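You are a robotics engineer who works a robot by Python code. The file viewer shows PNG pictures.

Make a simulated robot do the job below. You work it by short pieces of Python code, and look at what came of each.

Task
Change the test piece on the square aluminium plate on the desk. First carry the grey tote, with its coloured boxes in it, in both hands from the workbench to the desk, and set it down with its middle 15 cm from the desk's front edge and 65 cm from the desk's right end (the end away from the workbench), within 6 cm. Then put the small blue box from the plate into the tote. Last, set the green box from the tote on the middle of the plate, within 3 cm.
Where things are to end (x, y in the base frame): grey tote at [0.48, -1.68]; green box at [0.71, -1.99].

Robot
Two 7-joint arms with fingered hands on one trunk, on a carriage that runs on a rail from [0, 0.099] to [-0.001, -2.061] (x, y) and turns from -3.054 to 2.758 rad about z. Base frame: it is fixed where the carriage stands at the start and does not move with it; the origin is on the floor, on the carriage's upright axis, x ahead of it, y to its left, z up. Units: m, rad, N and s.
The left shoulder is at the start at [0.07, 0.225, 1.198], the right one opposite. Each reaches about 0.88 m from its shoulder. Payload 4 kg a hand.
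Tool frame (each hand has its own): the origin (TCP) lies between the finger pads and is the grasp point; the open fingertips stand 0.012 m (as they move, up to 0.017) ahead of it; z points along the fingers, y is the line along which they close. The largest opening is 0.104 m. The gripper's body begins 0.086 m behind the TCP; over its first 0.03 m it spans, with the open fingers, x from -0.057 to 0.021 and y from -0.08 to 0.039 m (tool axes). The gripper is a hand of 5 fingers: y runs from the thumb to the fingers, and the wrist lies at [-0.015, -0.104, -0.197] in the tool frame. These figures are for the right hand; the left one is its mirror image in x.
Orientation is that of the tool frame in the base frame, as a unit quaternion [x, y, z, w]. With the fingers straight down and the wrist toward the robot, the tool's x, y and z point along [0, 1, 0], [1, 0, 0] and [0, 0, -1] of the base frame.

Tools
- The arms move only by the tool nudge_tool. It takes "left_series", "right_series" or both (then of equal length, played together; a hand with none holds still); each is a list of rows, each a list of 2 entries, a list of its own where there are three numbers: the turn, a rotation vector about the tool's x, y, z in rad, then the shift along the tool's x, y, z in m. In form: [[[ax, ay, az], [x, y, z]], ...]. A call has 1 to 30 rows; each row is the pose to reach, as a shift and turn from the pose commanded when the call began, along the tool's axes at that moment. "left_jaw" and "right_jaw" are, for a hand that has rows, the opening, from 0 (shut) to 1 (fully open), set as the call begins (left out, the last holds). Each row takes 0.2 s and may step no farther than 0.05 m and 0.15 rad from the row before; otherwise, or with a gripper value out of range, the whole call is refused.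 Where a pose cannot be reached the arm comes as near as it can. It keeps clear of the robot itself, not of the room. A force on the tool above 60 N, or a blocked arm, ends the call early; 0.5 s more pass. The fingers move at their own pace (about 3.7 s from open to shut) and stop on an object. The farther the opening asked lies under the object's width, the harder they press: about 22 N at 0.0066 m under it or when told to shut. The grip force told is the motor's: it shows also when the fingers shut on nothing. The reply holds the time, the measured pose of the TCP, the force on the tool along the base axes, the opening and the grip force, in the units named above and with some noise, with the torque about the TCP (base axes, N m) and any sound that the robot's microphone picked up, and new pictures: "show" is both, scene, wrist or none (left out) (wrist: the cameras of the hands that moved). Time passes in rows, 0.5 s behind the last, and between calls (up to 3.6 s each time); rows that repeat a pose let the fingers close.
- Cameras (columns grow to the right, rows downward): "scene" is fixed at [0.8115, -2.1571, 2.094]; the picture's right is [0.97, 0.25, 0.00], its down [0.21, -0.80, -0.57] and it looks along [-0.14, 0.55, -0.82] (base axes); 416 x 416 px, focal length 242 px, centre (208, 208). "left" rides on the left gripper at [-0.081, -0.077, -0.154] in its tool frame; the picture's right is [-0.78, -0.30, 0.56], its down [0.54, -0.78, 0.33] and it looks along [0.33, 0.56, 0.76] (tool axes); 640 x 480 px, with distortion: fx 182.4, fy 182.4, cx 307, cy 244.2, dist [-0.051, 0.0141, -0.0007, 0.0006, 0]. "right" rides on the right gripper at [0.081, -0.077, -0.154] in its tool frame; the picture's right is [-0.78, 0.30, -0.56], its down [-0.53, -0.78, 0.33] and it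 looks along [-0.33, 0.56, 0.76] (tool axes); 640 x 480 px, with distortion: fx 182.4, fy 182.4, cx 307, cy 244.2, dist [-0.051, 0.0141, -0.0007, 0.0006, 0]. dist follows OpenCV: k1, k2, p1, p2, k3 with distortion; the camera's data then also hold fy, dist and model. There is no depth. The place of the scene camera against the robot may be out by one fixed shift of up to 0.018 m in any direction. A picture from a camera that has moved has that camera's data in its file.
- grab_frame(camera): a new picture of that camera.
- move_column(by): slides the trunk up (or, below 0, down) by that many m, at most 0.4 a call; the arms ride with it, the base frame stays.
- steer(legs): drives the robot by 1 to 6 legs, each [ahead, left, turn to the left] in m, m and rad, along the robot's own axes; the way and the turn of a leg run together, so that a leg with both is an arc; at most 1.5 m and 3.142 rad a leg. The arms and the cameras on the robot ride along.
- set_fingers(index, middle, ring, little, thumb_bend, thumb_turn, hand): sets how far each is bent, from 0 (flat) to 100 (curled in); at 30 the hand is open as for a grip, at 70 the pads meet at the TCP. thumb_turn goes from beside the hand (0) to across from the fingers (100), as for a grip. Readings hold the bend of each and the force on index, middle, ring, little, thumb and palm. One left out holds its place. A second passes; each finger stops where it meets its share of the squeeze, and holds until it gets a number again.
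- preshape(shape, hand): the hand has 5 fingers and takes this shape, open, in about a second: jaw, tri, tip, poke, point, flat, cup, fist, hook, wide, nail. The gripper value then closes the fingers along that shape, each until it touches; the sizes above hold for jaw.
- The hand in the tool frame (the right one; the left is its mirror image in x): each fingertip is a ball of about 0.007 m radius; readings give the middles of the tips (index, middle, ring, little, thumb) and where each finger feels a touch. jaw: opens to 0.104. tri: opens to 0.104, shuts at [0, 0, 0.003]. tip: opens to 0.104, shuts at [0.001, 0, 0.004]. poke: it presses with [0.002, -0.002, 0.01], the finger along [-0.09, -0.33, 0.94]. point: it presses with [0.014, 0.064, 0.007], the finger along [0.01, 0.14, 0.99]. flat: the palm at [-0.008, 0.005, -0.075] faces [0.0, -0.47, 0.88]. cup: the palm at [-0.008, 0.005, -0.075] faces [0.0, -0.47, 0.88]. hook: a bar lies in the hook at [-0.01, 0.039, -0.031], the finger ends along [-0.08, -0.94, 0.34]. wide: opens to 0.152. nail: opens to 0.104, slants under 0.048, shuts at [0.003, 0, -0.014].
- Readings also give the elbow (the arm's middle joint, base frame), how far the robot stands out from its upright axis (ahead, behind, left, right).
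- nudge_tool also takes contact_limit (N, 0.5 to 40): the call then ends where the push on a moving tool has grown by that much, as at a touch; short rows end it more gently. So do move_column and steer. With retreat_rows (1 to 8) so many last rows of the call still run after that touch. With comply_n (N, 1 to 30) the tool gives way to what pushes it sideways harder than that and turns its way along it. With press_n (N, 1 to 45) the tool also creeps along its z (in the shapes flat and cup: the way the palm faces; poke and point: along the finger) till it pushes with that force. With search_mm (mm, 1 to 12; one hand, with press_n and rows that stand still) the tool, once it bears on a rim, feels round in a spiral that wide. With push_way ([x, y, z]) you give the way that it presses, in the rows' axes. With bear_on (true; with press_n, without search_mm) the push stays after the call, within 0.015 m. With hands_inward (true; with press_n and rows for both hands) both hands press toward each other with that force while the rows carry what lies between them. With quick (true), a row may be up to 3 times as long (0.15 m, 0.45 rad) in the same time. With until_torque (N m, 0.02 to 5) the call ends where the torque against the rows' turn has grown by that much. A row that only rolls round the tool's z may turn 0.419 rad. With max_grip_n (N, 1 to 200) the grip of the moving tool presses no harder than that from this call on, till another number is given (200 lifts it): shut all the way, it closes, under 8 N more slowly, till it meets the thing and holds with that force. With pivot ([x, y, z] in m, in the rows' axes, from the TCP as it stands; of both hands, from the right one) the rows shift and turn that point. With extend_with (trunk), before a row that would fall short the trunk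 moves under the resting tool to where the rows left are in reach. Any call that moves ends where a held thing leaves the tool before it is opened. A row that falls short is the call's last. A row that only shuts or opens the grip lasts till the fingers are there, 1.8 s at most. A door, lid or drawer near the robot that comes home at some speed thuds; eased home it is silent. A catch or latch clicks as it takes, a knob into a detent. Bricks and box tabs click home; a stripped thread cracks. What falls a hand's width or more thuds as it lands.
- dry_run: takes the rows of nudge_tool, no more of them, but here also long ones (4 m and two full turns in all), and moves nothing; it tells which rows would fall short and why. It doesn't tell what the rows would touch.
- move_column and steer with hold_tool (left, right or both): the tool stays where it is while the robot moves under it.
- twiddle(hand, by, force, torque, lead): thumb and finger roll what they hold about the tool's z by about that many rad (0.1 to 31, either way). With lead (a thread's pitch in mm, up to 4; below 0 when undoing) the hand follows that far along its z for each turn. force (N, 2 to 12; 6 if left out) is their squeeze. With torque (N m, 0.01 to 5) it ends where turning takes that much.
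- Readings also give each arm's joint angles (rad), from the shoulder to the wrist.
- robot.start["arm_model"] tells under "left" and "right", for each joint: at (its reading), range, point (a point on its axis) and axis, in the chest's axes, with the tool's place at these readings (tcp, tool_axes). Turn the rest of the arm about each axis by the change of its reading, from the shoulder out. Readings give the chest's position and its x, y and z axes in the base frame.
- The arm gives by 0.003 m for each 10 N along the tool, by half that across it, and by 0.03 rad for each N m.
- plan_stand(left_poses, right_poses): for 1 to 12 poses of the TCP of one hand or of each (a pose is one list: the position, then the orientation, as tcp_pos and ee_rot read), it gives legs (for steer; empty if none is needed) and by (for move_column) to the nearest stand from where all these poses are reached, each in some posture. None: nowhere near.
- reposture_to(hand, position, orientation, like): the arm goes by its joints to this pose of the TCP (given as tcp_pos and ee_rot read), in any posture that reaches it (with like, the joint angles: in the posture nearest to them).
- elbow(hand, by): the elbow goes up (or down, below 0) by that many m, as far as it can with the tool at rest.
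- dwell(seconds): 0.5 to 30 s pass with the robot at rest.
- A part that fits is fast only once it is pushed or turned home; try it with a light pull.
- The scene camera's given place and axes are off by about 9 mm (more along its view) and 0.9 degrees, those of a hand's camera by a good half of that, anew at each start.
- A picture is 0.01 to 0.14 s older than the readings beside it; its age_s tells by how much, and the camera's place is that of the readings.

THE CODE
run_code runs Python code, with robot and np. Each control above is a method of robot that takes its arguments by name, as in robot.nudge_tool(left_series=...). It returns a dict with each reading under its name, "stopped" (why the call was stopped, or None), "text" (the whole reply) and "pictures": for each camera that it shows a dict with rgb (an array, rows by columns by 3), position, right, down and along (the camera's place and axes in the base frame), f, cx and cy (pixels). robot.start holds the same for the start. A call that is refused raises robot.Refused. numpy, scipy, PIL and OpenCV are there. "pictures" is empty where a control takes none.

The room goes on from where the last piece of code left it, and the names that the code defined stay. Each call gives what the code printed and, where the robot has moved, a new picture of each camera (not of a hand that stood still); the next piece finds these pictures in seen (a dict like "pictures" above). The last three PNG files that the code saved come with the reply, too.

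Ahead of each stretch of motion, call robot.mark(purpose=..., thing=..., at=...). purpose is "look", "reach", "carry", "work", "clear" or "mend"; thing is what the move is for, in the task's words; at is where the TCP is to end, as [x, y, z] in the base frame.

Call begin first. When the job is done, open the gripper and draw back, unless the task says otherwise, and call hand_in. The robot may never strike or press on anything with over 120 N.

Request:
begin()

```text
The code runs in /workdir/runs/start0.
t: 0.0
left_tcp_pos: [0.5195, 0.0146, 1.2692]
left_ee_rot: [0.707, 0.707, -0.001, 0.0]
left_wrist_force: [0.9, -0.4, 0.2]
left_moment: [-0.03, 0.0, -0.01]
left_gripper_width: 0.1036
left_finger_force: 0.1
left_shape: jaw
left_bend: [30.0, 30.0, 30.0, 30.0, 30.0, 97.0]
left_finger forces: [0.0, 0.0, 0.0, 0.0, 0.1, 0.1]
left_fingertips: [[-0.0066, 0.0578, 0.0026], [0.0104, 0.0592, 0.0033], [0.0271, 0.0596, 0.0004], [0.0436, 0.0575, -0.019], [-0.0005, -0.0593, 0.002]]
left_joint angles: [2.044, 0.353, -1.33, 1.642, 1.419, -1.759, 1.258]
left_elbow: [0.3569, 0.3233, 1.35]
right_tcp_pos: [0.3124, -0.3635, 1.2119]
right_ee_rot: [0.707, 0.707, 0.0, 0.0]
right_wrist_force: [0.1, 0.0, 0.9]
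right_moment: [0.03, -0.01, -0.01]
right_gripper_width: 0.1037
right_finger_force: 0.0
right_shape: jaw
right_bend: [30.0, 30.0, 30.0, 30.0, 30.0, 97.0]
right_finger forces: [0.0, 0.1, 0.0, 0.0, 0.1, 0.0]
right_fingertips: [[0.006, 0.058, 0.0027], [-0.0111, 0.0597, 0.004], [-0.0275, 0.059, 0.0004], [-0.0435, 0.057, -0.0187], [0.0007, -0.059, 0.0023]]
right_joint angles: [1.211, 1.855, -0.368, 2.339, -1.251, 1.555, -2.505]
right_elbow: [-0.0063, -0.5519, 1.2449]
trunk travel left (down, up): [-0.693, 0.247]
robot x, y, heading: [0.0027, -0.0017, -0.002]
stands out: [0.597, 0.228, 0.392, 2.281]
chest position: [-0.0004, -0.0007, 1.198]
chest axes: [[1.0, 0.0, 0.0], [0.0, 1.0, 0.0], [0.0, 0.0, 1.0]]
at 0 s; pictures: scene, right, left
```

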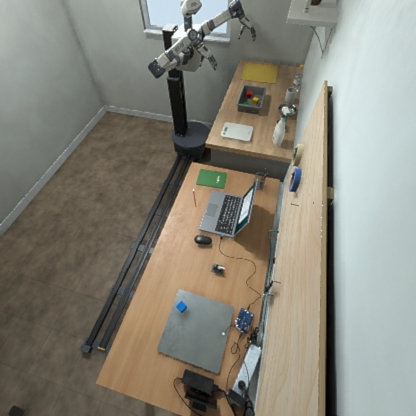

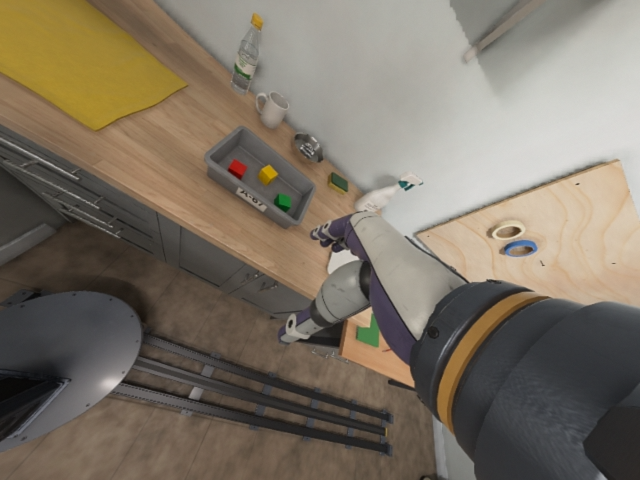

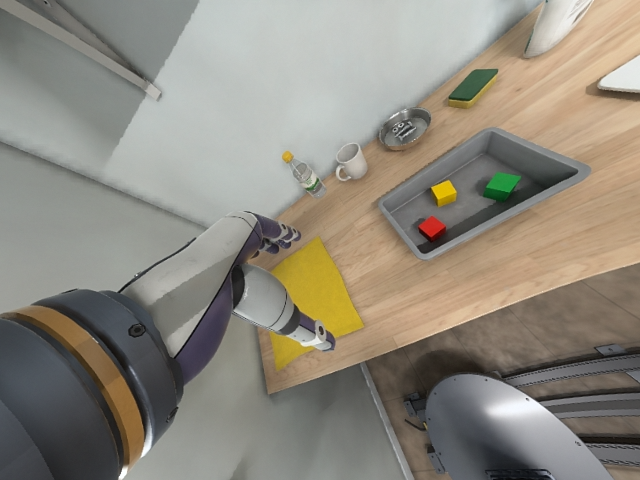

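```python
import os, json, cv2
from PIL import Image
print(os.getcwd())
s=robot.start
for k,v in s.items():
    if k=='pictures':
        for c,p in v.items():
            print(c,{kk:(vv if kk!='rgb' else vv.shape) for kk,vv in p.items()})
    elif k!='text': print(k,v)
def save(p,name,crop=None,scale=3):
    im=p['rgb'] if isinstance(p,dict) else p
    im=np.asarray(im).astype(np.uint8)
    if crop: im=im[crop[1]:crop[3],crop[0]:crop[2]]
    im=cv2.resize(im,None,fx=scale,fy=scale,interpolation=cv2.INTER_CUBIC)
    Image.fromarray(im).save(name)
P0=s['pictures']
save(P0['scene'],'a.png',None,3)
save(P0['left'],'b.png',(340,80,640,300),4)
save(P0['right'],'c.png',(170,90,400,270),5)
```

```text
/workdir/runs/start0
stopped None
t 0.0
left_tcp_pos [0.5195, 0.0146, 1.2692]
left_ee_rot [0.707, 0.707, -0.001, 0.0]
left_wrist_force [0.9, -0.4, 0.2]
left_moment [-0.03, 0.0, -0.01]
left_gripper_width 0.1036
left_finger_force 0.1
left_shape jaw
left_bend [30.0, 30.0, 30.0, 30.0, 30.0, 97.0]
left_finger forces [0.0, 0.0, 0.0, 0.0, 0.1, 0.1]
left_fingertips [[-0.0066, 0.0578, 0.0026], [0.0104, 0.0592, 0.0033], [0.0271, 0.0596, 0.0004], [0.0436, 0.0575, -0.019], [-0.0005, -0.0593, 0.002]]
left_joint angles [2.044, 0.353, -1.33, 1.642, 1.419, -1.759, 1.258]
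left_elbow [0.3569, 0.3233, 1.35]
right_tcp_pos [0.3124, -0.3635, 1.2119]
right_ee_rot [0.707, 0.707, 0.0, 0.0]
right_wrist_force [0.1, 0.0, 0.9]
right_moment [0.03, -0.01, -0.01]
right_gripper_width 0.1037
right_finger_force 0.0
right_shape jaw
right_bend [30.0, 30.0, 30.0, 30.0, 30.0, 97.0]
right_finger forces [0.0, 0.1, 0.0, 0.0, 0.1, 0.0]
right_fingertips [[0.006, 0.058, 0.0027], [-0.0111, 0.0597, 0.004], [-0.0275, 0.059, 0.0004], [-0.0435, 0.057, -0.0187], [0.0007, -0.059, 0.0023]]
right_joint angles [1.211, 1.855, -0.368, 2.339, -1.251, 1.555, -2.505]
right_elbow [-0.0063, -0.5519, 1.2449]
trunk travel left (down, up) [-0.693, 0.247]
robot x, y, heading [0.0027, -0.0017, -0.002]
stands out [0.597, 0.228, 0.392, 2.281]
chest position [-0.0004, -0.0007, 1.198]
chest axes [[1.0, 0.0, 0.0], [0.0, 1.0, 0.0], [0.0, 0.0, 1.0]]
scene {'position': array([ 0.8115, -2.1571,  2.094 ]), 'right': array([0.968 , 0.2509, 0.    ]), 'down': array([ 0.2062, -0.7958, -0.5694]), 'along': array([-0.1428,  0.5512, -0.822 ]), 'f': 241.7, 'cx': 208.0, 'cy': 208.0, 'age_s': 0.129, 'rgb': (416, 416, 3)}
right {'position': array([ 0.2352, -0.2819,  1.3663]), 'right': array([ 0.2962, -0.7767,  0.5558]), 'down': array([-0.7775, -0.5341, -0.3318]), 'along': array([ 0.5547, -0.334 , -0.7621]), 'f': 182.4, 'cx': 307.0, 'cy': 244.2, 'fy': 182.4, 'dist': array([-0.051 ,  0.0141, -0.0007,  0.0006,  0.    ]), 'model': 'radial', 'age_s': 0.114, 'rgb': (480, 640, 3)}
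left {'position': array([ 0.4444, -0.0661,  1.4229]), 'right': array([-0.2959, -0.7767, -0.5559]), 'down': array([-0.7777,  0.5339, -0.332 ]), 'along': array([ 0.5547,  0.3341, -0.762 ]), 'f': 182.4, 'cx': 307.0, 'cy': 244.2, 'fy': 182.4, 'dist': array([-0.051 ,  0.0141, -0.0007,  0.0006,  0.    ]), 'model': 'radial', 'age_s': 0.107, 'rgb': (480, 640, 3)}
arm_model {'left': {'at': [2.04378, 0.35168, -1.33012, 1.64166, 1.41948, -1.76016, 1.25786], 'range': [[-1.15192, 2.96706], [-0.40143, 2.56563], [-2.56563, 2.56563], [0.03491, 2.51327], [-2.86234, 2.86234], [-2.00713, 2.00713], [-3.00197, 3.00197]], 'point': [[0.07, 0.155, 0.0], [0.07, 0.225, 0.0], [0.1552, 0.2601, 0.0436], [0.3579, 0.3239, 0.1527], [0.3881, 0.2338, 0.1959], [0.4163, 0.0306, 0.2685], [0.4494, 0.0306, 0.2245]], 'axis': [[0.0, -1.0, 0.0], [-0.4556, 0.0, 0.8902], [-0.8357, -0.3445, -0.4278], [0.5156, -0.2237, -0.8271], [-0.1296, 0.9339, -0.3334], [-0.7596, -0.3096, -0.572], [-0.6016, 0.0001, 0.7988]], 'slides': [False, False, False, False, False, False, False], 'tcp': [0.5207, 0.0155, 0.0712], 'tool_axes': [[-0.0015, 1.0, -0.0012], [1.0, 0.0015, -0.0003], [-0.0003, -0.0012, -1.0]]}, 'right': {'at': [1.21073, 1.85459, -0.36861, 2.33822, -1.25123, 1.55579, -2.50507], 'range': [[-1.15192, 2.96706], [-0.40143, 2.56563], [-2.56563, 2.56563], [0.03491, 2.51327], [-2.86234, 2.86234], [-2.00713, 2.00713], [-3.00197, 3.00197]], 'point': [[0.07, -0.155, 0.0], [0.07, -0.225, 0.0], [0.0433, -0.3229, 0.0101], [-0.0061, -0.5534, 0.0486], [0.0659, -0.5078, 0.1088], [0.2077, -0.3786, 0.2115], [0.2408, -0.3786, 0.1676]], 'axis': [[0.0, -1.0, 0.0], [-0.3523, 0.0, -0.9359], [-0.262, -0.96, 0.0986], [-0.7112, 0.2611, 0.6527], [0.6514, 0.594, 0.4721], [-0.4744, 0.8044, -0.3575], [0.6019, 0.0, -0.7986]], 'slides': [False, False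, False, False, False, False, False], 'tcp': [0.3121, -0.3636, 0.0143], 'tool_axes': [[0.0004, 1.0, 0.0003], [1.0, -0.0004, 0.0001], [0.0001, 0.0003, -1.0]]}}
at 0 s; pictures: a.png, b.png, c.png
```

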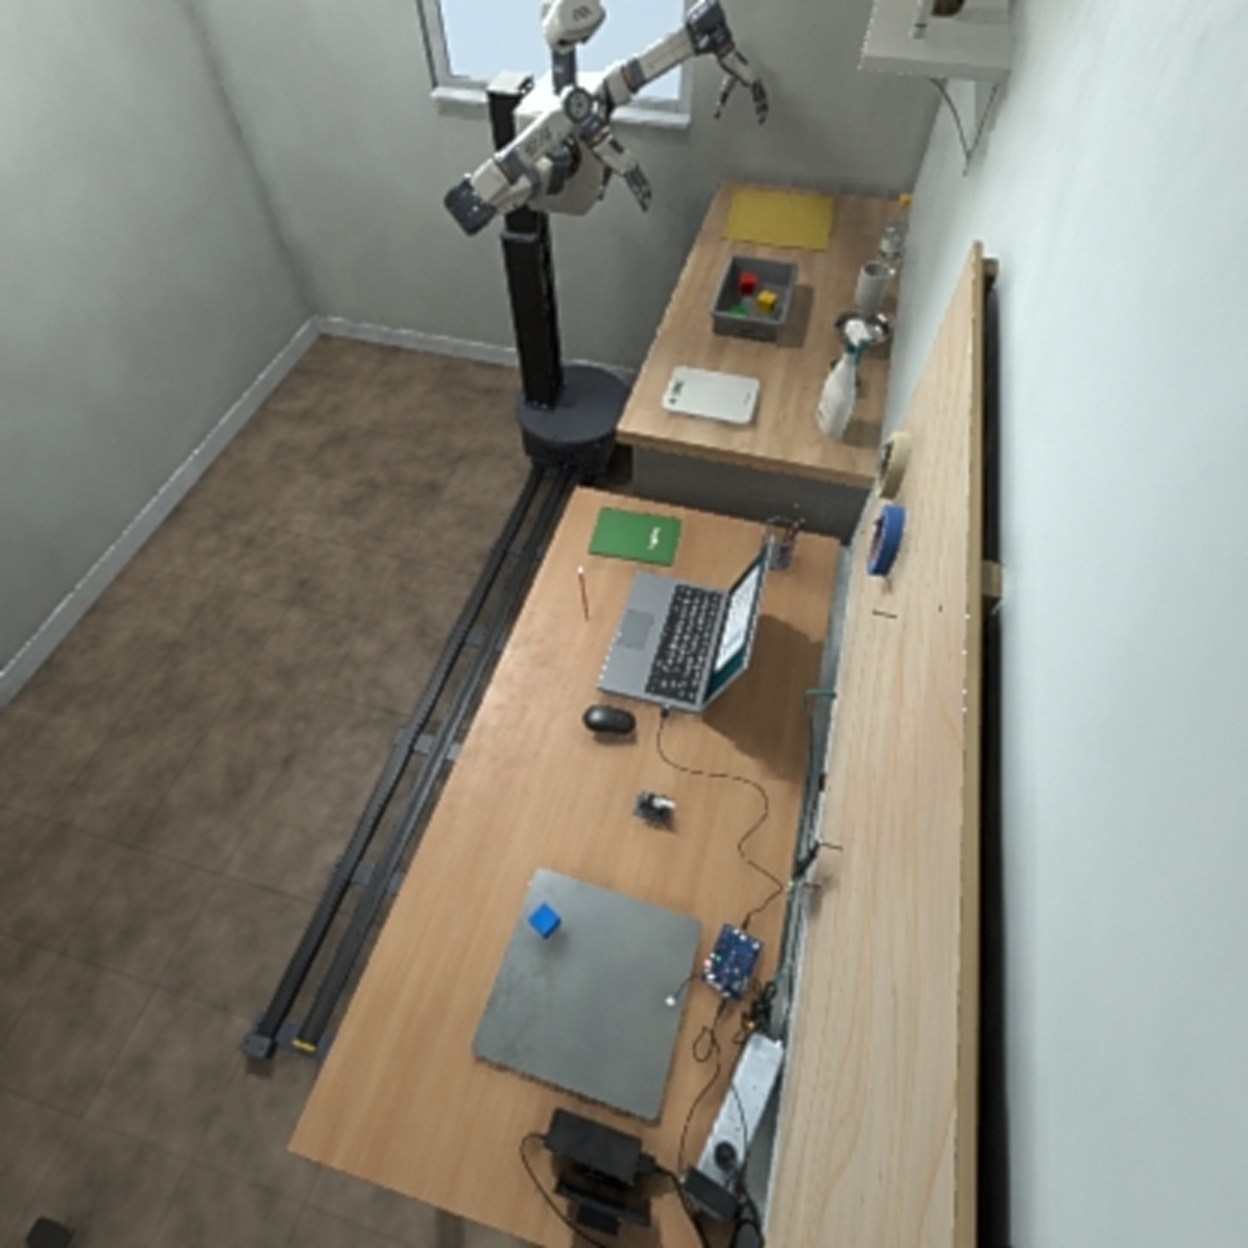

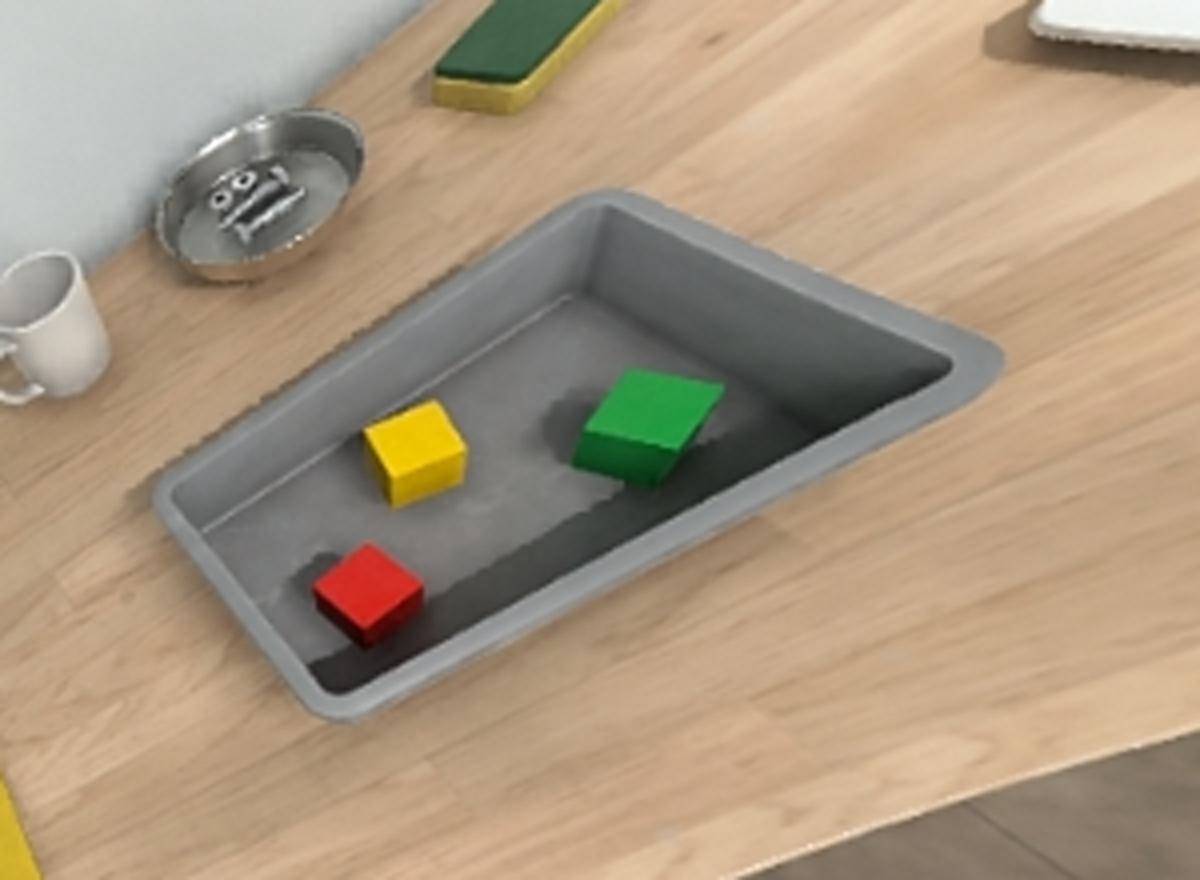

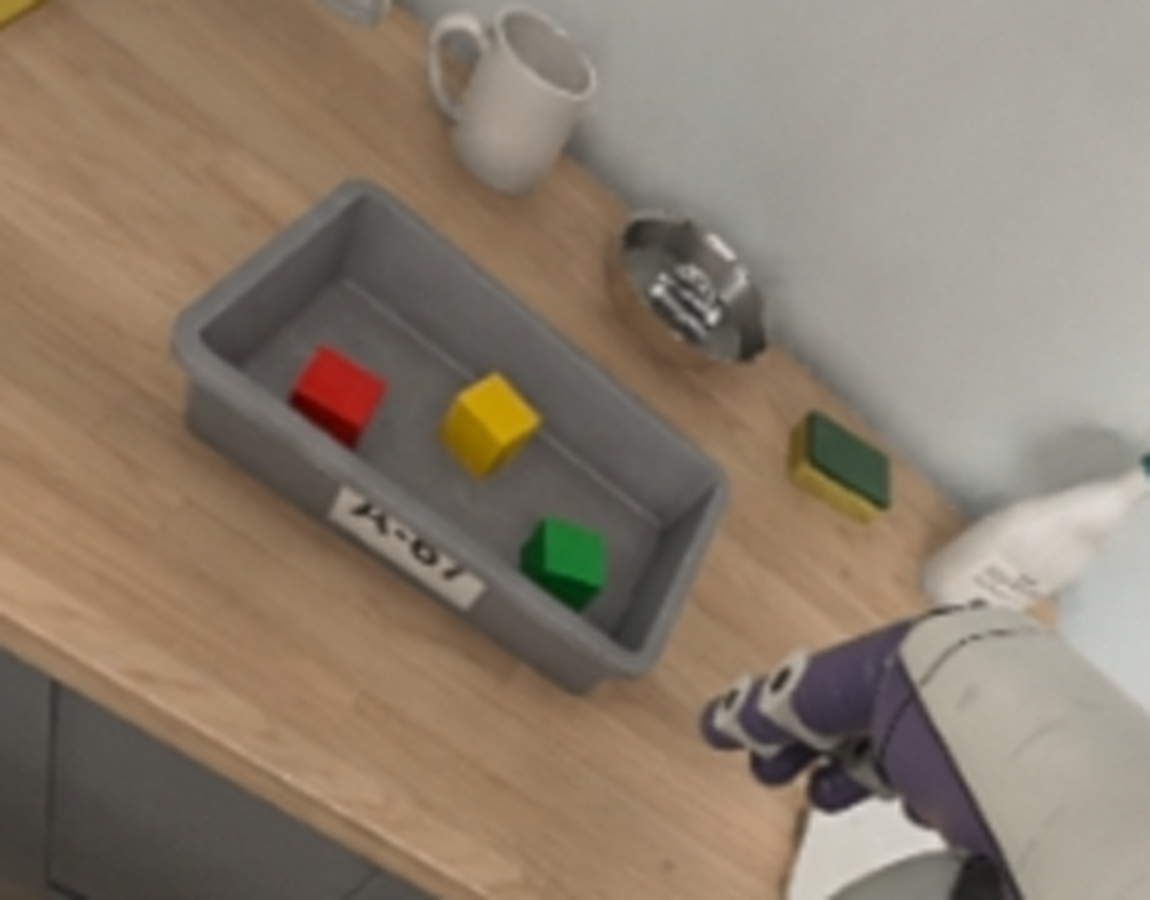

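```python
from scipy.spatial.transform import Rotation as Rot
from scipy.optimize import least_squares
np.set_printoptions(precision=4,suppress=True,linewidth=150)
def Kd(p):
    K=np.array([[p['f'],0,p['cx']],[0,p.get('fy',p['f']),p['cy']],[0,0,1.]])
    return K,np.array(p.get('dist',np.zeros(5)),float)
def Rc(p): return np.array([p['right'],p['down'],p['along']],float).T
def ray(p,uv):
    K,d=Kd(p)
    x=cv2.undistortPointsIter(np.array([[uv]],float),K,d,None,None,(3,100,1e-9))[0,0]
    v=Rc(p)@np.array([x[0],x[1],1]); return np.array(p['position'],float),v/np.linalg.norm(v)
def proj(p,X):
    K,d=Kd(p); X=np.atleast_2d(np.array(X,float))
    Xc=(X-p['position'])@Rc(p)
    return cv2.projectPoints(Xc,np.zeros(3),np.zeros(3),K,d)[0][:,0]
def onz(p,uv,z):
    o,v=ray(p,uv); return o+v*(z-o[2])/v[2]
def tri(obs):
    A=np.zeros((3,3));b=np.zeros(3);rs=[]
    for p,uv in obs:
        o,v=ray(p,uv);M=np.eye(3)-np.outer(v,v);A+=M;b+=M@o;rs.append((o,M))
    X=np.linalg.solve(A,b)
    return X,[round(float(np.linalg.norm(M@(X-o))),4) for o,M in rs]
def un(crop,scale):
    return lambda u,v:(crop[0]+(u+.5)/scale-.5,crop[1]+(v+.5)/scale-.5)
L=un((340,80),4);R=un((170,90),5);S=un((0,0),3)
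pl,pr,ps=P0['left'],P0['right'],P0['scene']
for n,a,b in [('in FL',(170,492),(362,197)),('in FR',(607,205),(715,487)),('in NR',(952,366),(635,650)),('in NL',(337,693),(198,335)),
  ('out FL',(153,490),(358,180)),('out FR',(610,188),(728,482)),('out NR',(1004,360),(642,675)),('out NL',(335,721),(173,335)),
  ('floor FR',(575,292),(660,527)),
  ('green top',(652,409),(568,548)),('red top',(368,585),(338,385)),('yel top',(415,437),(500,408)),
  ('sponge c',(436,72),(812,412))]:
    print(n,*tri([(pl,L(*a)),(pr,R(*b))]))
print('cloth',tri([(pl,(319,237)),(pr,(188,85))]),tri([(pl,(365,327)),(pr,(96,130))]))
print('cloth',tri([(pl,(319,237)),(pr,(188,85)),(ps,S(828,250))]),tri([(pl,(365,327)),(pr,(96,130)),(ps,S(722,237))]))
save(P0['left'],'b.png',None,2)
save(P0['right'],'c.png',None,2)
```

```text
in FL [ 0.7532 -0.122   0.9577] [0.0012, 0.0012]
in FR [ 0.7465 -0.4024  0.9626] [0.0012, 0.0012]
in NR [ 0.5731 -0.3961  0.972 ] [0.0004, 0.0004]
in NL [ 0.5739 -0.1253  0.9694] [0.0012, 0.0012]
out FL [ 0.7617 -0.1139  0.959 ] [0.0012, 0.0012]
out FR [ 0.7519 -0.4073  0.9682] [0.0006, 0.0006]
out NR [ 0.5671 -0.4088  0.9655] [0.0003, 0.0003]
out NL [ 0.5622 -0.1172  0.9701] [0.0033, 0.0033]
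floor FR [ 0.7436 -0.394   0.9038] [0.0006, 0.0006]
green top [ 0.6325 -0.3385  0.9452] [0.001, 0.001]
red top [ 0.63   -0.1801  0.9404] [0.0007, 0.0007]
yel top [ 0.6982 -0.2572  0.9397] [0.0004, 0.0004]
sponge c [ 0.9652 -0.4656  0.9201] [0.0004, 0.0004]
cloth (array([0.833 , 0.1083, 0.8894]), [0.0052, 0.0052]) (array([0.4963, 0.0844, 0.9073]), [0.0065, 0.0065])
cloth (array([0.8405, 0.1135, 0.904 ]), [0.0183, 0.0167, 0.0329]) (array([0.5081, 0.0861, 0.9244]), [0.0178, 0.0194, 0.0336])
at 0 s; pictures: b.png, c.png
```

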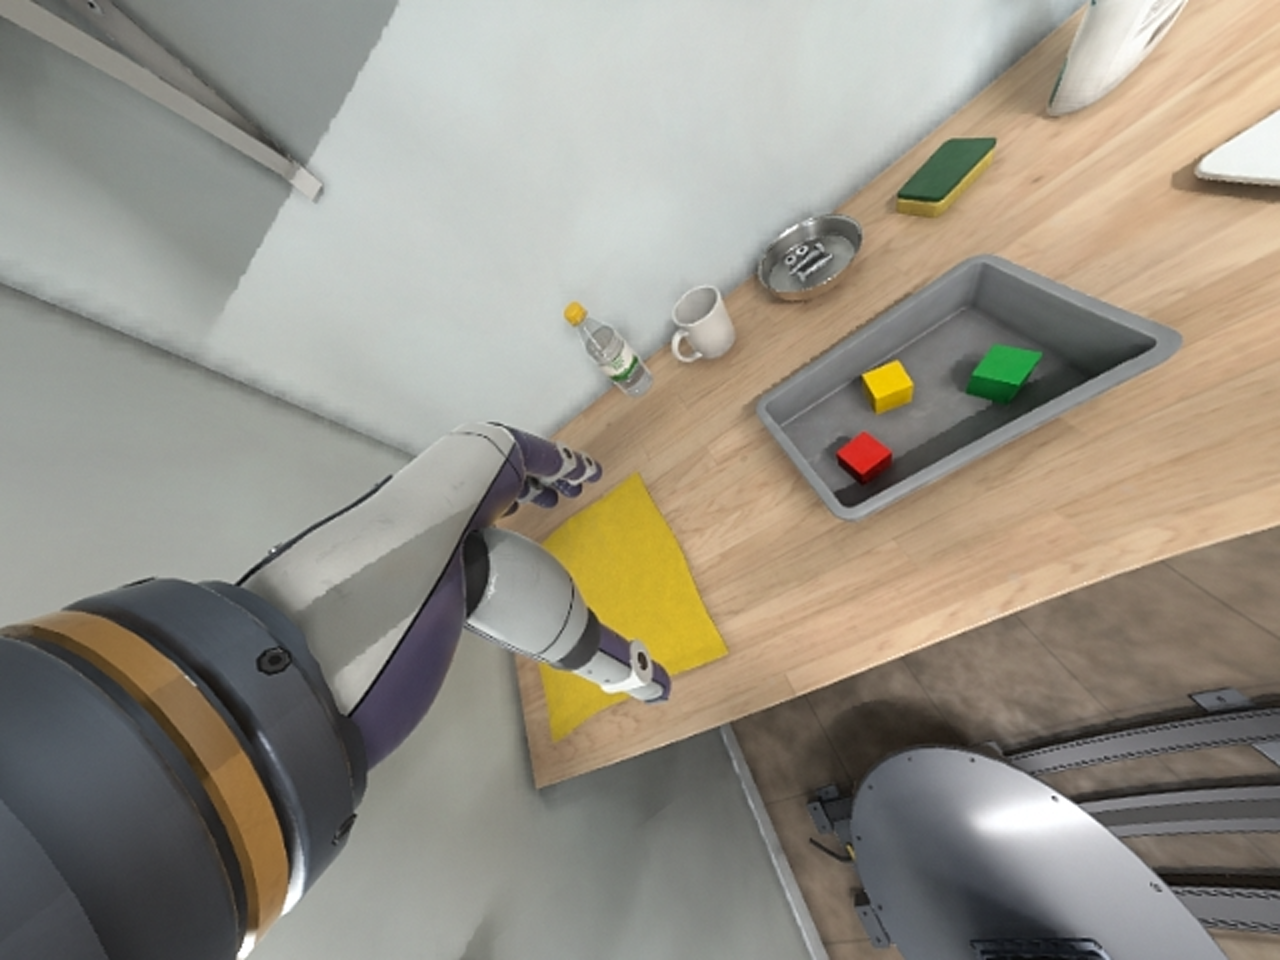

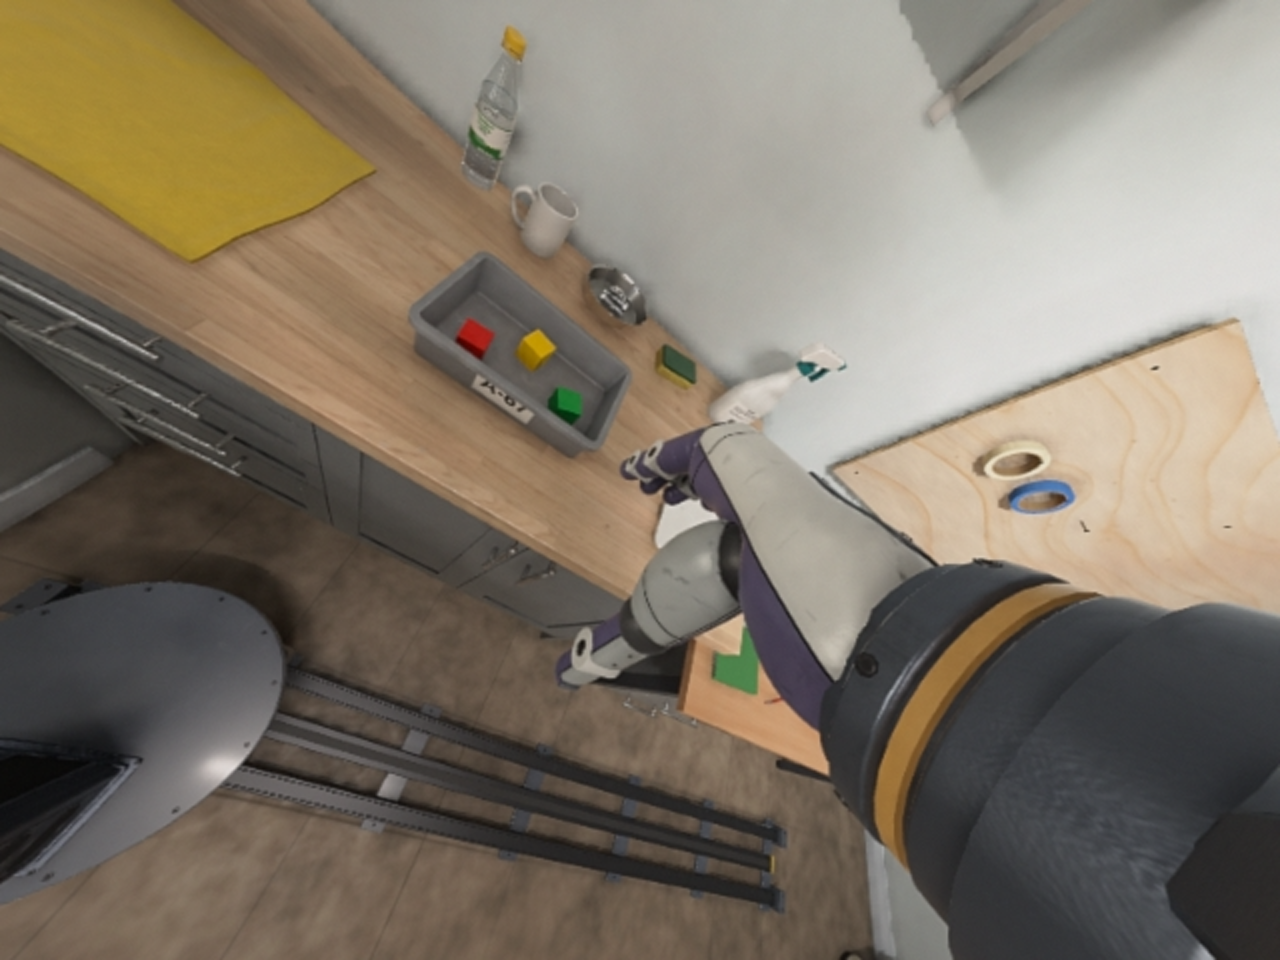

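```python
for z in (0.72,0.74,0.76,0.78):
    print(z)
    for n,uv in [('desk NR',(290,1148)),('desk NL',(577,487)),('desk FL',(842,540)),('pl a',(537,869)),('pl b',(702,920)),('pl c',(657,1119)),('pl d',(472,1048)),('mouse',(608,722)),('cam',(655,808)),('lap a',(598,690)),('lap b',(700,712))]:
        print('  ',n,onz(ps,S(*uv),z))
    print('   blue',onz(ps,S(545,918),z+.04))
H=un((0,0),2)
print('desk corner',tri([(pr,H(679,709)),(ps,S(577,487))]))
print('book',tri([(pr,H(713,678)),(ps,S(601,508))]))
for n,uv in [('bench NR',(617,430)),('bench NL',(722,183)),('scale',(665,405)),('scale',(760,380)),('spray',(833,430))]: print(n,onz(ps,S(*uv),.9))
print(onz(pl,H(537,788),.9),onz(pl,H(1270,523),.9),onz(pr,H(10,240),.9),onz(pr,H(620,590),.9),onz(pl,H(1197,172),.915))
fr=[robot.grab_frame(camera='scene') for i in range(6)]
print(fr[0].keys())
av=np.mean([f['pictures']['scene']['rgb'].astype(float) for f in fr],0)
save(av,'a.png',(130,210,280,390),7)
save(av,'b.png',(200,50,310,170),9)
```

```text
0.72
   desk NR [ 0.3196 -2.3117  0.72  ]
   desk NL [ 0.3376 -0.8362  0.72  ]
   desk FL [ 1.0348 -0.848   0.72  ]
   pl a [ 0.5527 -1.8142  0.72  ]
   pl b [ 0.8687 -1.8258  0.72  ]
   pl c [ 0.8574 -2.1343  0.72  ]
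   pl d [ 0.5415 -2.1166  0.72  ]
   mouse [ 0.6005 -1.4857  0.72  ]
   cam [ 0.7394 -1.6438  0.72  ]
   lap a [ 0.5591 -1.4166  0.72  ]
   lap b [ 0.7838 -1.4138  0.72  ]
   blue [ 0.6007 -1.901   0.76  ]
0.74
   desk NR [ 0.3268 -2.3095  0.74  ]
   desk NL [ 0.3445 -0.8554  0.74  ]
   desk FL [ 1.0315 -0.8671  0.74  ]
   pl a [ 0.5565 -1.8192  0.74  ]
   pl b [ 0.8679 -1.8306  0.74  ]
   pl c [ 0.8567 -2.1346  0.74  ]
   pl d [ 0.5455 -2.1172  0.74  ]
   mouse [ 0.6036 -1.4955  0.74  ]
   cam [ 0.7404 -1.6513  0.74  ]
   lap a [ 0.5628 -1.4274  0.74  ]
   lap b [ 0.7842 -1.4246  0.74  ]
   blue [ 0.6038 -1.9049  0.78  ]
0.76
   desk NR [ 0.3339 -2.3072  0.76  ]
   desk NL [ 0.3514 -0.8747  0.76  ]
   desk FL [ 1.0283 -0.8861  0.76  ]
   pl a [ 0.5603 -1.8242  0.76  ]
   pl b [ 0.8671 -1.8354  0.76  ]
   pl c [ 0.856  -2.1349  0.76  ]
   pl d [ 0.5494 -2.1178  0.76  ]
   mouse [ 0.6067 -1.5053  0.76  ]
   cam [ 0.7415 -1.6588  0.76  ]
   lap a [ 0.5665 -1.4382  0.76  ]
   lap b [ 0.7846 -1.4354  0.76  ]
   blue [ 0.607  -1.9087  0.8   ]
0.78
   desk NR [ 0.3411 -2.305   0.78  ]
   desk NL [ 0.3583 -0.8939  0.78  ]
   desk FL [ 1.025  -0.9052  0.78  ]
   pl a [ 0.564  -1.8292  0.78  ]
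   pl b [ 0.8662 -1.8402  0.78  ]
   pl c [ 0.8554 -2.1353  0.78  ]
   pl d [ 0.5533 -2.1184  0.78  ]
   mouse [ 0.6097 -1.5151  0.78  ]
   cam [ 0.7425 -1.6663  0.78  ]
   lap a [ 0.5701 -1.4489  0.78  ]
   lap b [ 0.785  -1.4462  0.78  ]
   blue [ 0.6101 -1.9126  0.82  ]
desk corner (array([ 0.3366, -0.8581,  0.7413]), [0.0084, 0.0084])
book (array([ 0.4205, -0.9268,  0.7532]), [0.0092, 0.0092])
bench NR [ 0.4385 -0.7961  0.9   ]
bench NL [0.462  0.5327 0.9   ]
scale [ 0.532  -0.6739  0.9   ]
scale [ 0.7503 -0.5133  0.9   ]
spray [ 0.9533 -0.6626  0.9   ]
[0.422  0.4775 0.9   ] [ 0.4275 -0.3633  0.9   ] [0.4232 0.1444 0.9   ] [ 0.4241 -0.5544  0.9   ] [ 0.7263 -0.5801  0.915 ]
dict_keys(['stopped', 'text', 'taken', 'pictures'])
at 0 s; pictures: a.png, b.png
```

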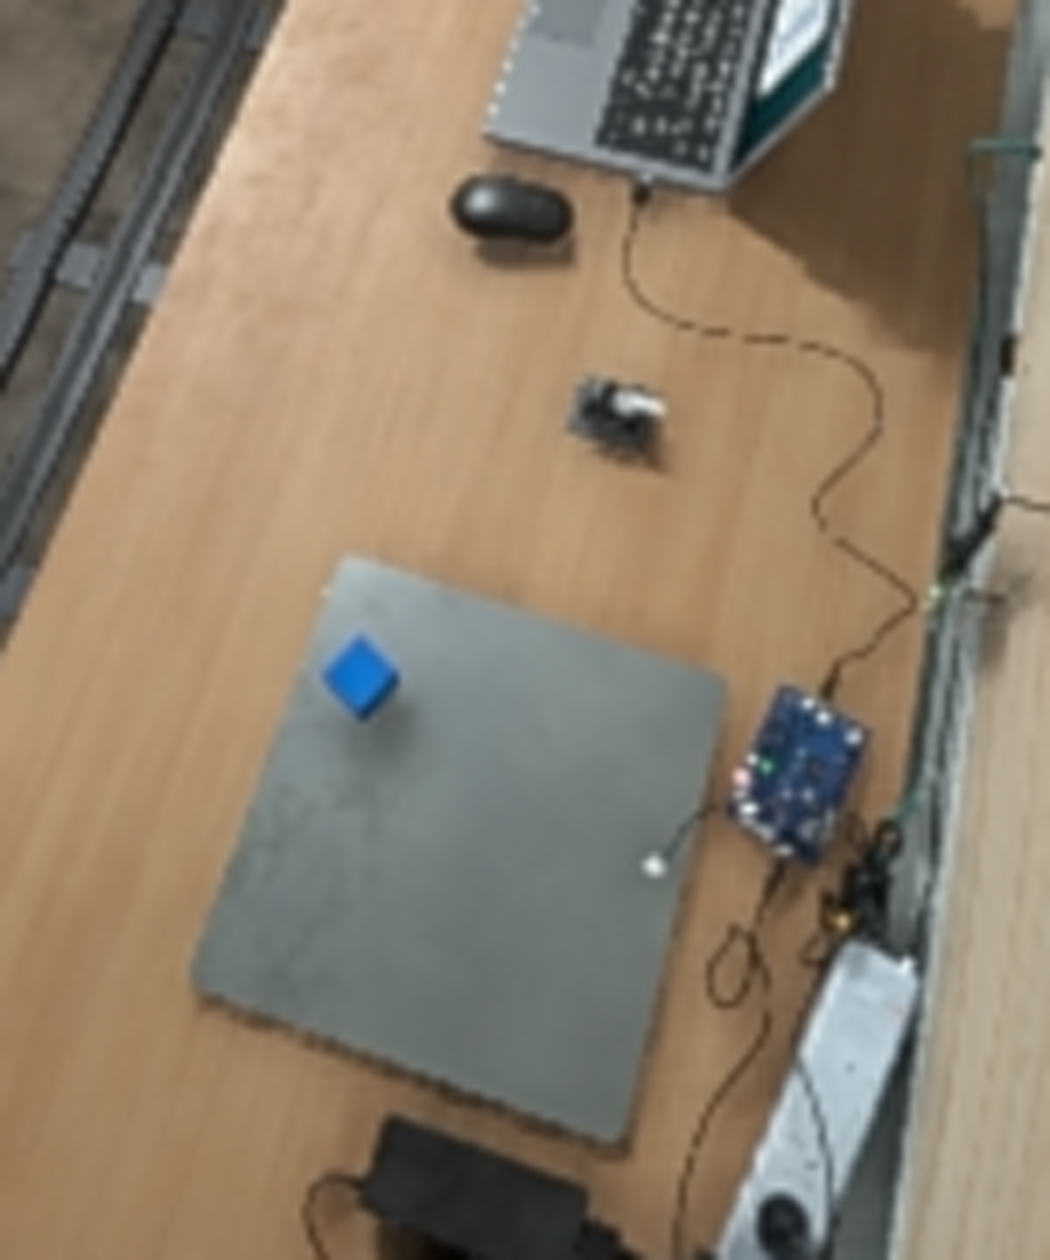

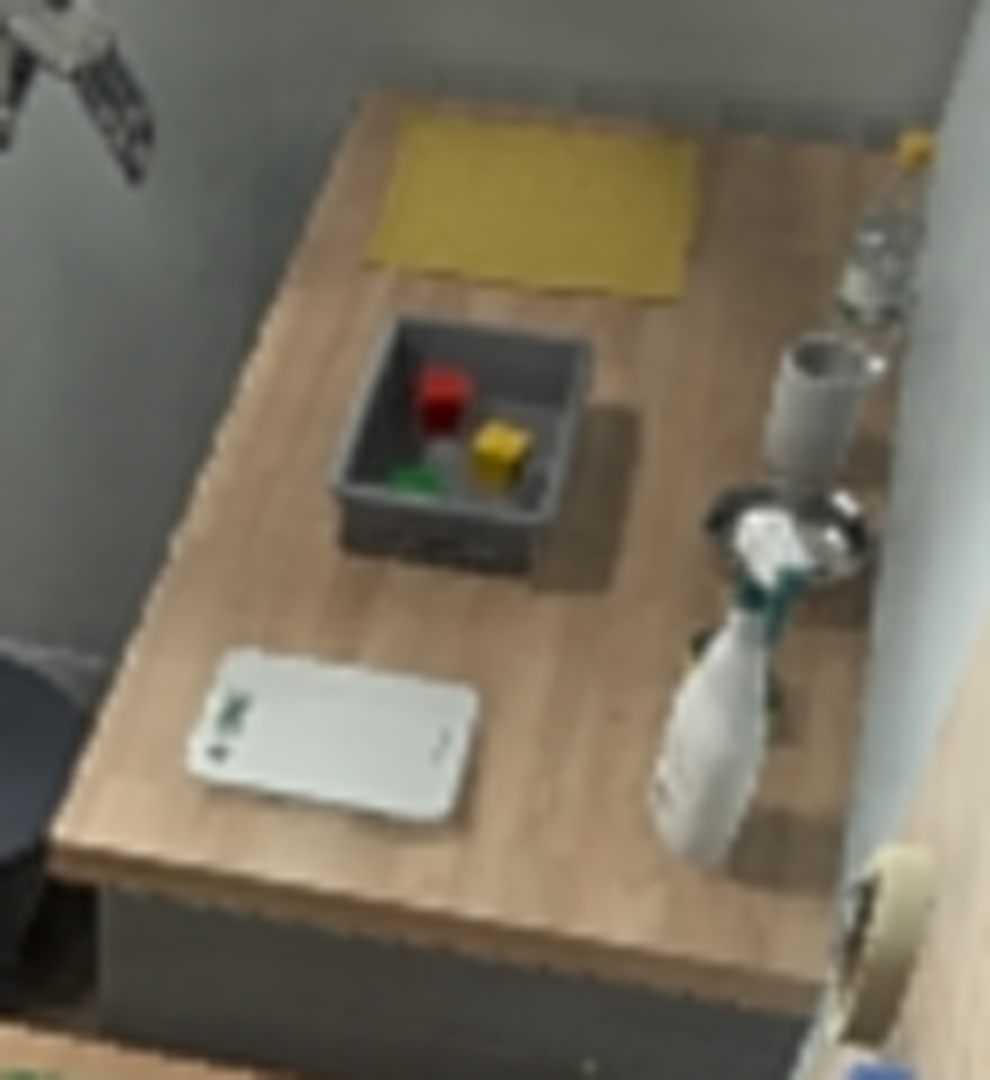

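```python
def grab(cam,n=4):
    fr=[robot.grab_frame(camera=cam)['pictures'][cam] for i in range(n)]
    p=dict(fr[-1]); p['rgb']=np.mean([f['rgb'].astype(float) for f in fr],0).round().astype(np.uint8)
    for k in ('position','right','down','along'): p[k]=np.mean([f[k] for f in fr],0)
    return p
V={'l0':grab('left'),'r0':grab('right'),'s0':grab('scene')}
st=dict(robot.start)
def pose(h,r=None):
    r=r or st
    return np.array(r[h+'_tcp_pos'],float),Rot.from_quat(r[h+'_ee_rot'])
def ori(yaw,tilt=0,roll=0):
    # yaw: direction of tool y in base (deg); tilt about tool x
    y=np.array([np.cos(np.radians(yaw)),np.sin(np.radians(yaw)),0]);z=np.array([0,0,-1.]);x=np.cross(y,z)
    return Rot.from_matrix(np.array([x,y,z]).T)*Rot.from_rotvec([np.radians(tilt),0,0])*Rot.from_rotvec([0,np.radians(roll),0])
def rows(p0,R0,poses):
    return [[(R0.inv()*R_).as_rotvec().tolist(),R0.inv().apply(np.array(p_)-p0).tolist()] for p_,R_ in poses]
def ease(t): return 0.5*t+0.5*(3*t*t-2*t**3)
def line(p0,R0,p1,R1,n,via=None):
    out=[];rv=(R0.inv()*R1).as_rotvec();p1=np.array(p1,float)
    for i in range(1,n+1):
        t=ease(i/n)
        if via is None: p=p0+(p1-p0)*t
        else:
            c=[p0]+[np.array(v,float) for v in via]+[p1]
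            while len(c)>1: c=[a+(b-a)*t for a,b in zip(c,c[1:])]
            p=c[0]
        out.append((p,R0*Rot.from_rotvec(rv*t)))
    return out
pL,RL=pose('left');pR,RR=pose('right')
a=line(pL,RL,[0.66,0.143,1.03],ori(-90),15)+[([0.66,0.143,0.94],ori(-90)),([0.66,0.143,1.03],ori(-90)),([0.46,0.143,1.03],ori(-90)),([0.46,0.143,0.9],ori(-90)),([0.46,0.143,0.79],ori(-90))]
b=line(pR,RR,[0.66,-0.143,1.03],ori(90),15)+[([0.66,-0.143,0.94],ori(90)),([0.66,-0.143,1.03],ori(90)),([0.46,-0.143,1.03],ori(90)),([0.46,-0.143,0.9],ori(90)),([0.46,-0.143,0.79],ori(90))]
d=robot.dry_run(left_series=rows(pL,RL,a),right_series=rows(pR,RR,b))
print(d)
save(V['l0'],'b.png',(410,110,600,270),7)
save(V['r0'],'c.png',(195,115,330,240),9)
```

```text
{'stopped': None, 'text': 'right hand would fall short: row 7, 8, 9, 10, 11, 12, 13, 14, 15, 16, 17, 18, 19, 20 (row 7: joint 7 at its end (1 is at the shoulder); short by 0.003 m and 0.017 rad; another posture of the arm reaches the last pose; with extend_with the robot looks for a place from which the rows are in reach)\nleft fingertips at the last pose, as now bent (base frame): [[0.456, 0.086, 0.787], [0.473, 0.085, 0.786], [0.49, 0.084, 0.79], [0.505, 0.087, 0.809], [0.462, 0.203, 0.788]]\nright fingertips at the last pose, as now bent (base frame): [[0.454, -0.085, 0.788], [0.471, -0.084, 0.787], [0.488, -0.084, 0.791], [0.503, -0.086, 0.81], [0.46, -0.202, 0.789]]', 'right hand would fall short': 'row 7, 8, 9, 10, 11, 12, 13, 14, 15, 16, 17, 18, 19, 20 (row 7: joint 7 at its end (1 is at the shoulder); short by 0.003 m and 0.017 rad; another posture of the arm reaches the last pose; with extend_with the robot looks for a place from which the rows are in reach)', 'left fingertips at the last pose, as now bent (base frame)': [[0.456, 0.086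, 0.787], [0.473, 0.085, 0.786], [0.49, 0.084, 0.79], [0.505, 0.087, 0.809], [0.462, 0.203, 0.788]], 'right fingertips at the last pose, as now bent (base frame)': [[0.454, -0.085, 0.788], [0.471, -0.084, 0.787], [0.488, -0.084, 0.791], [0.503, -0.086, 0.81], [0.46, -0.202, 0.789]], 'pictures': {}}
at 0 s; pictures: scene, b.png, c.png
```

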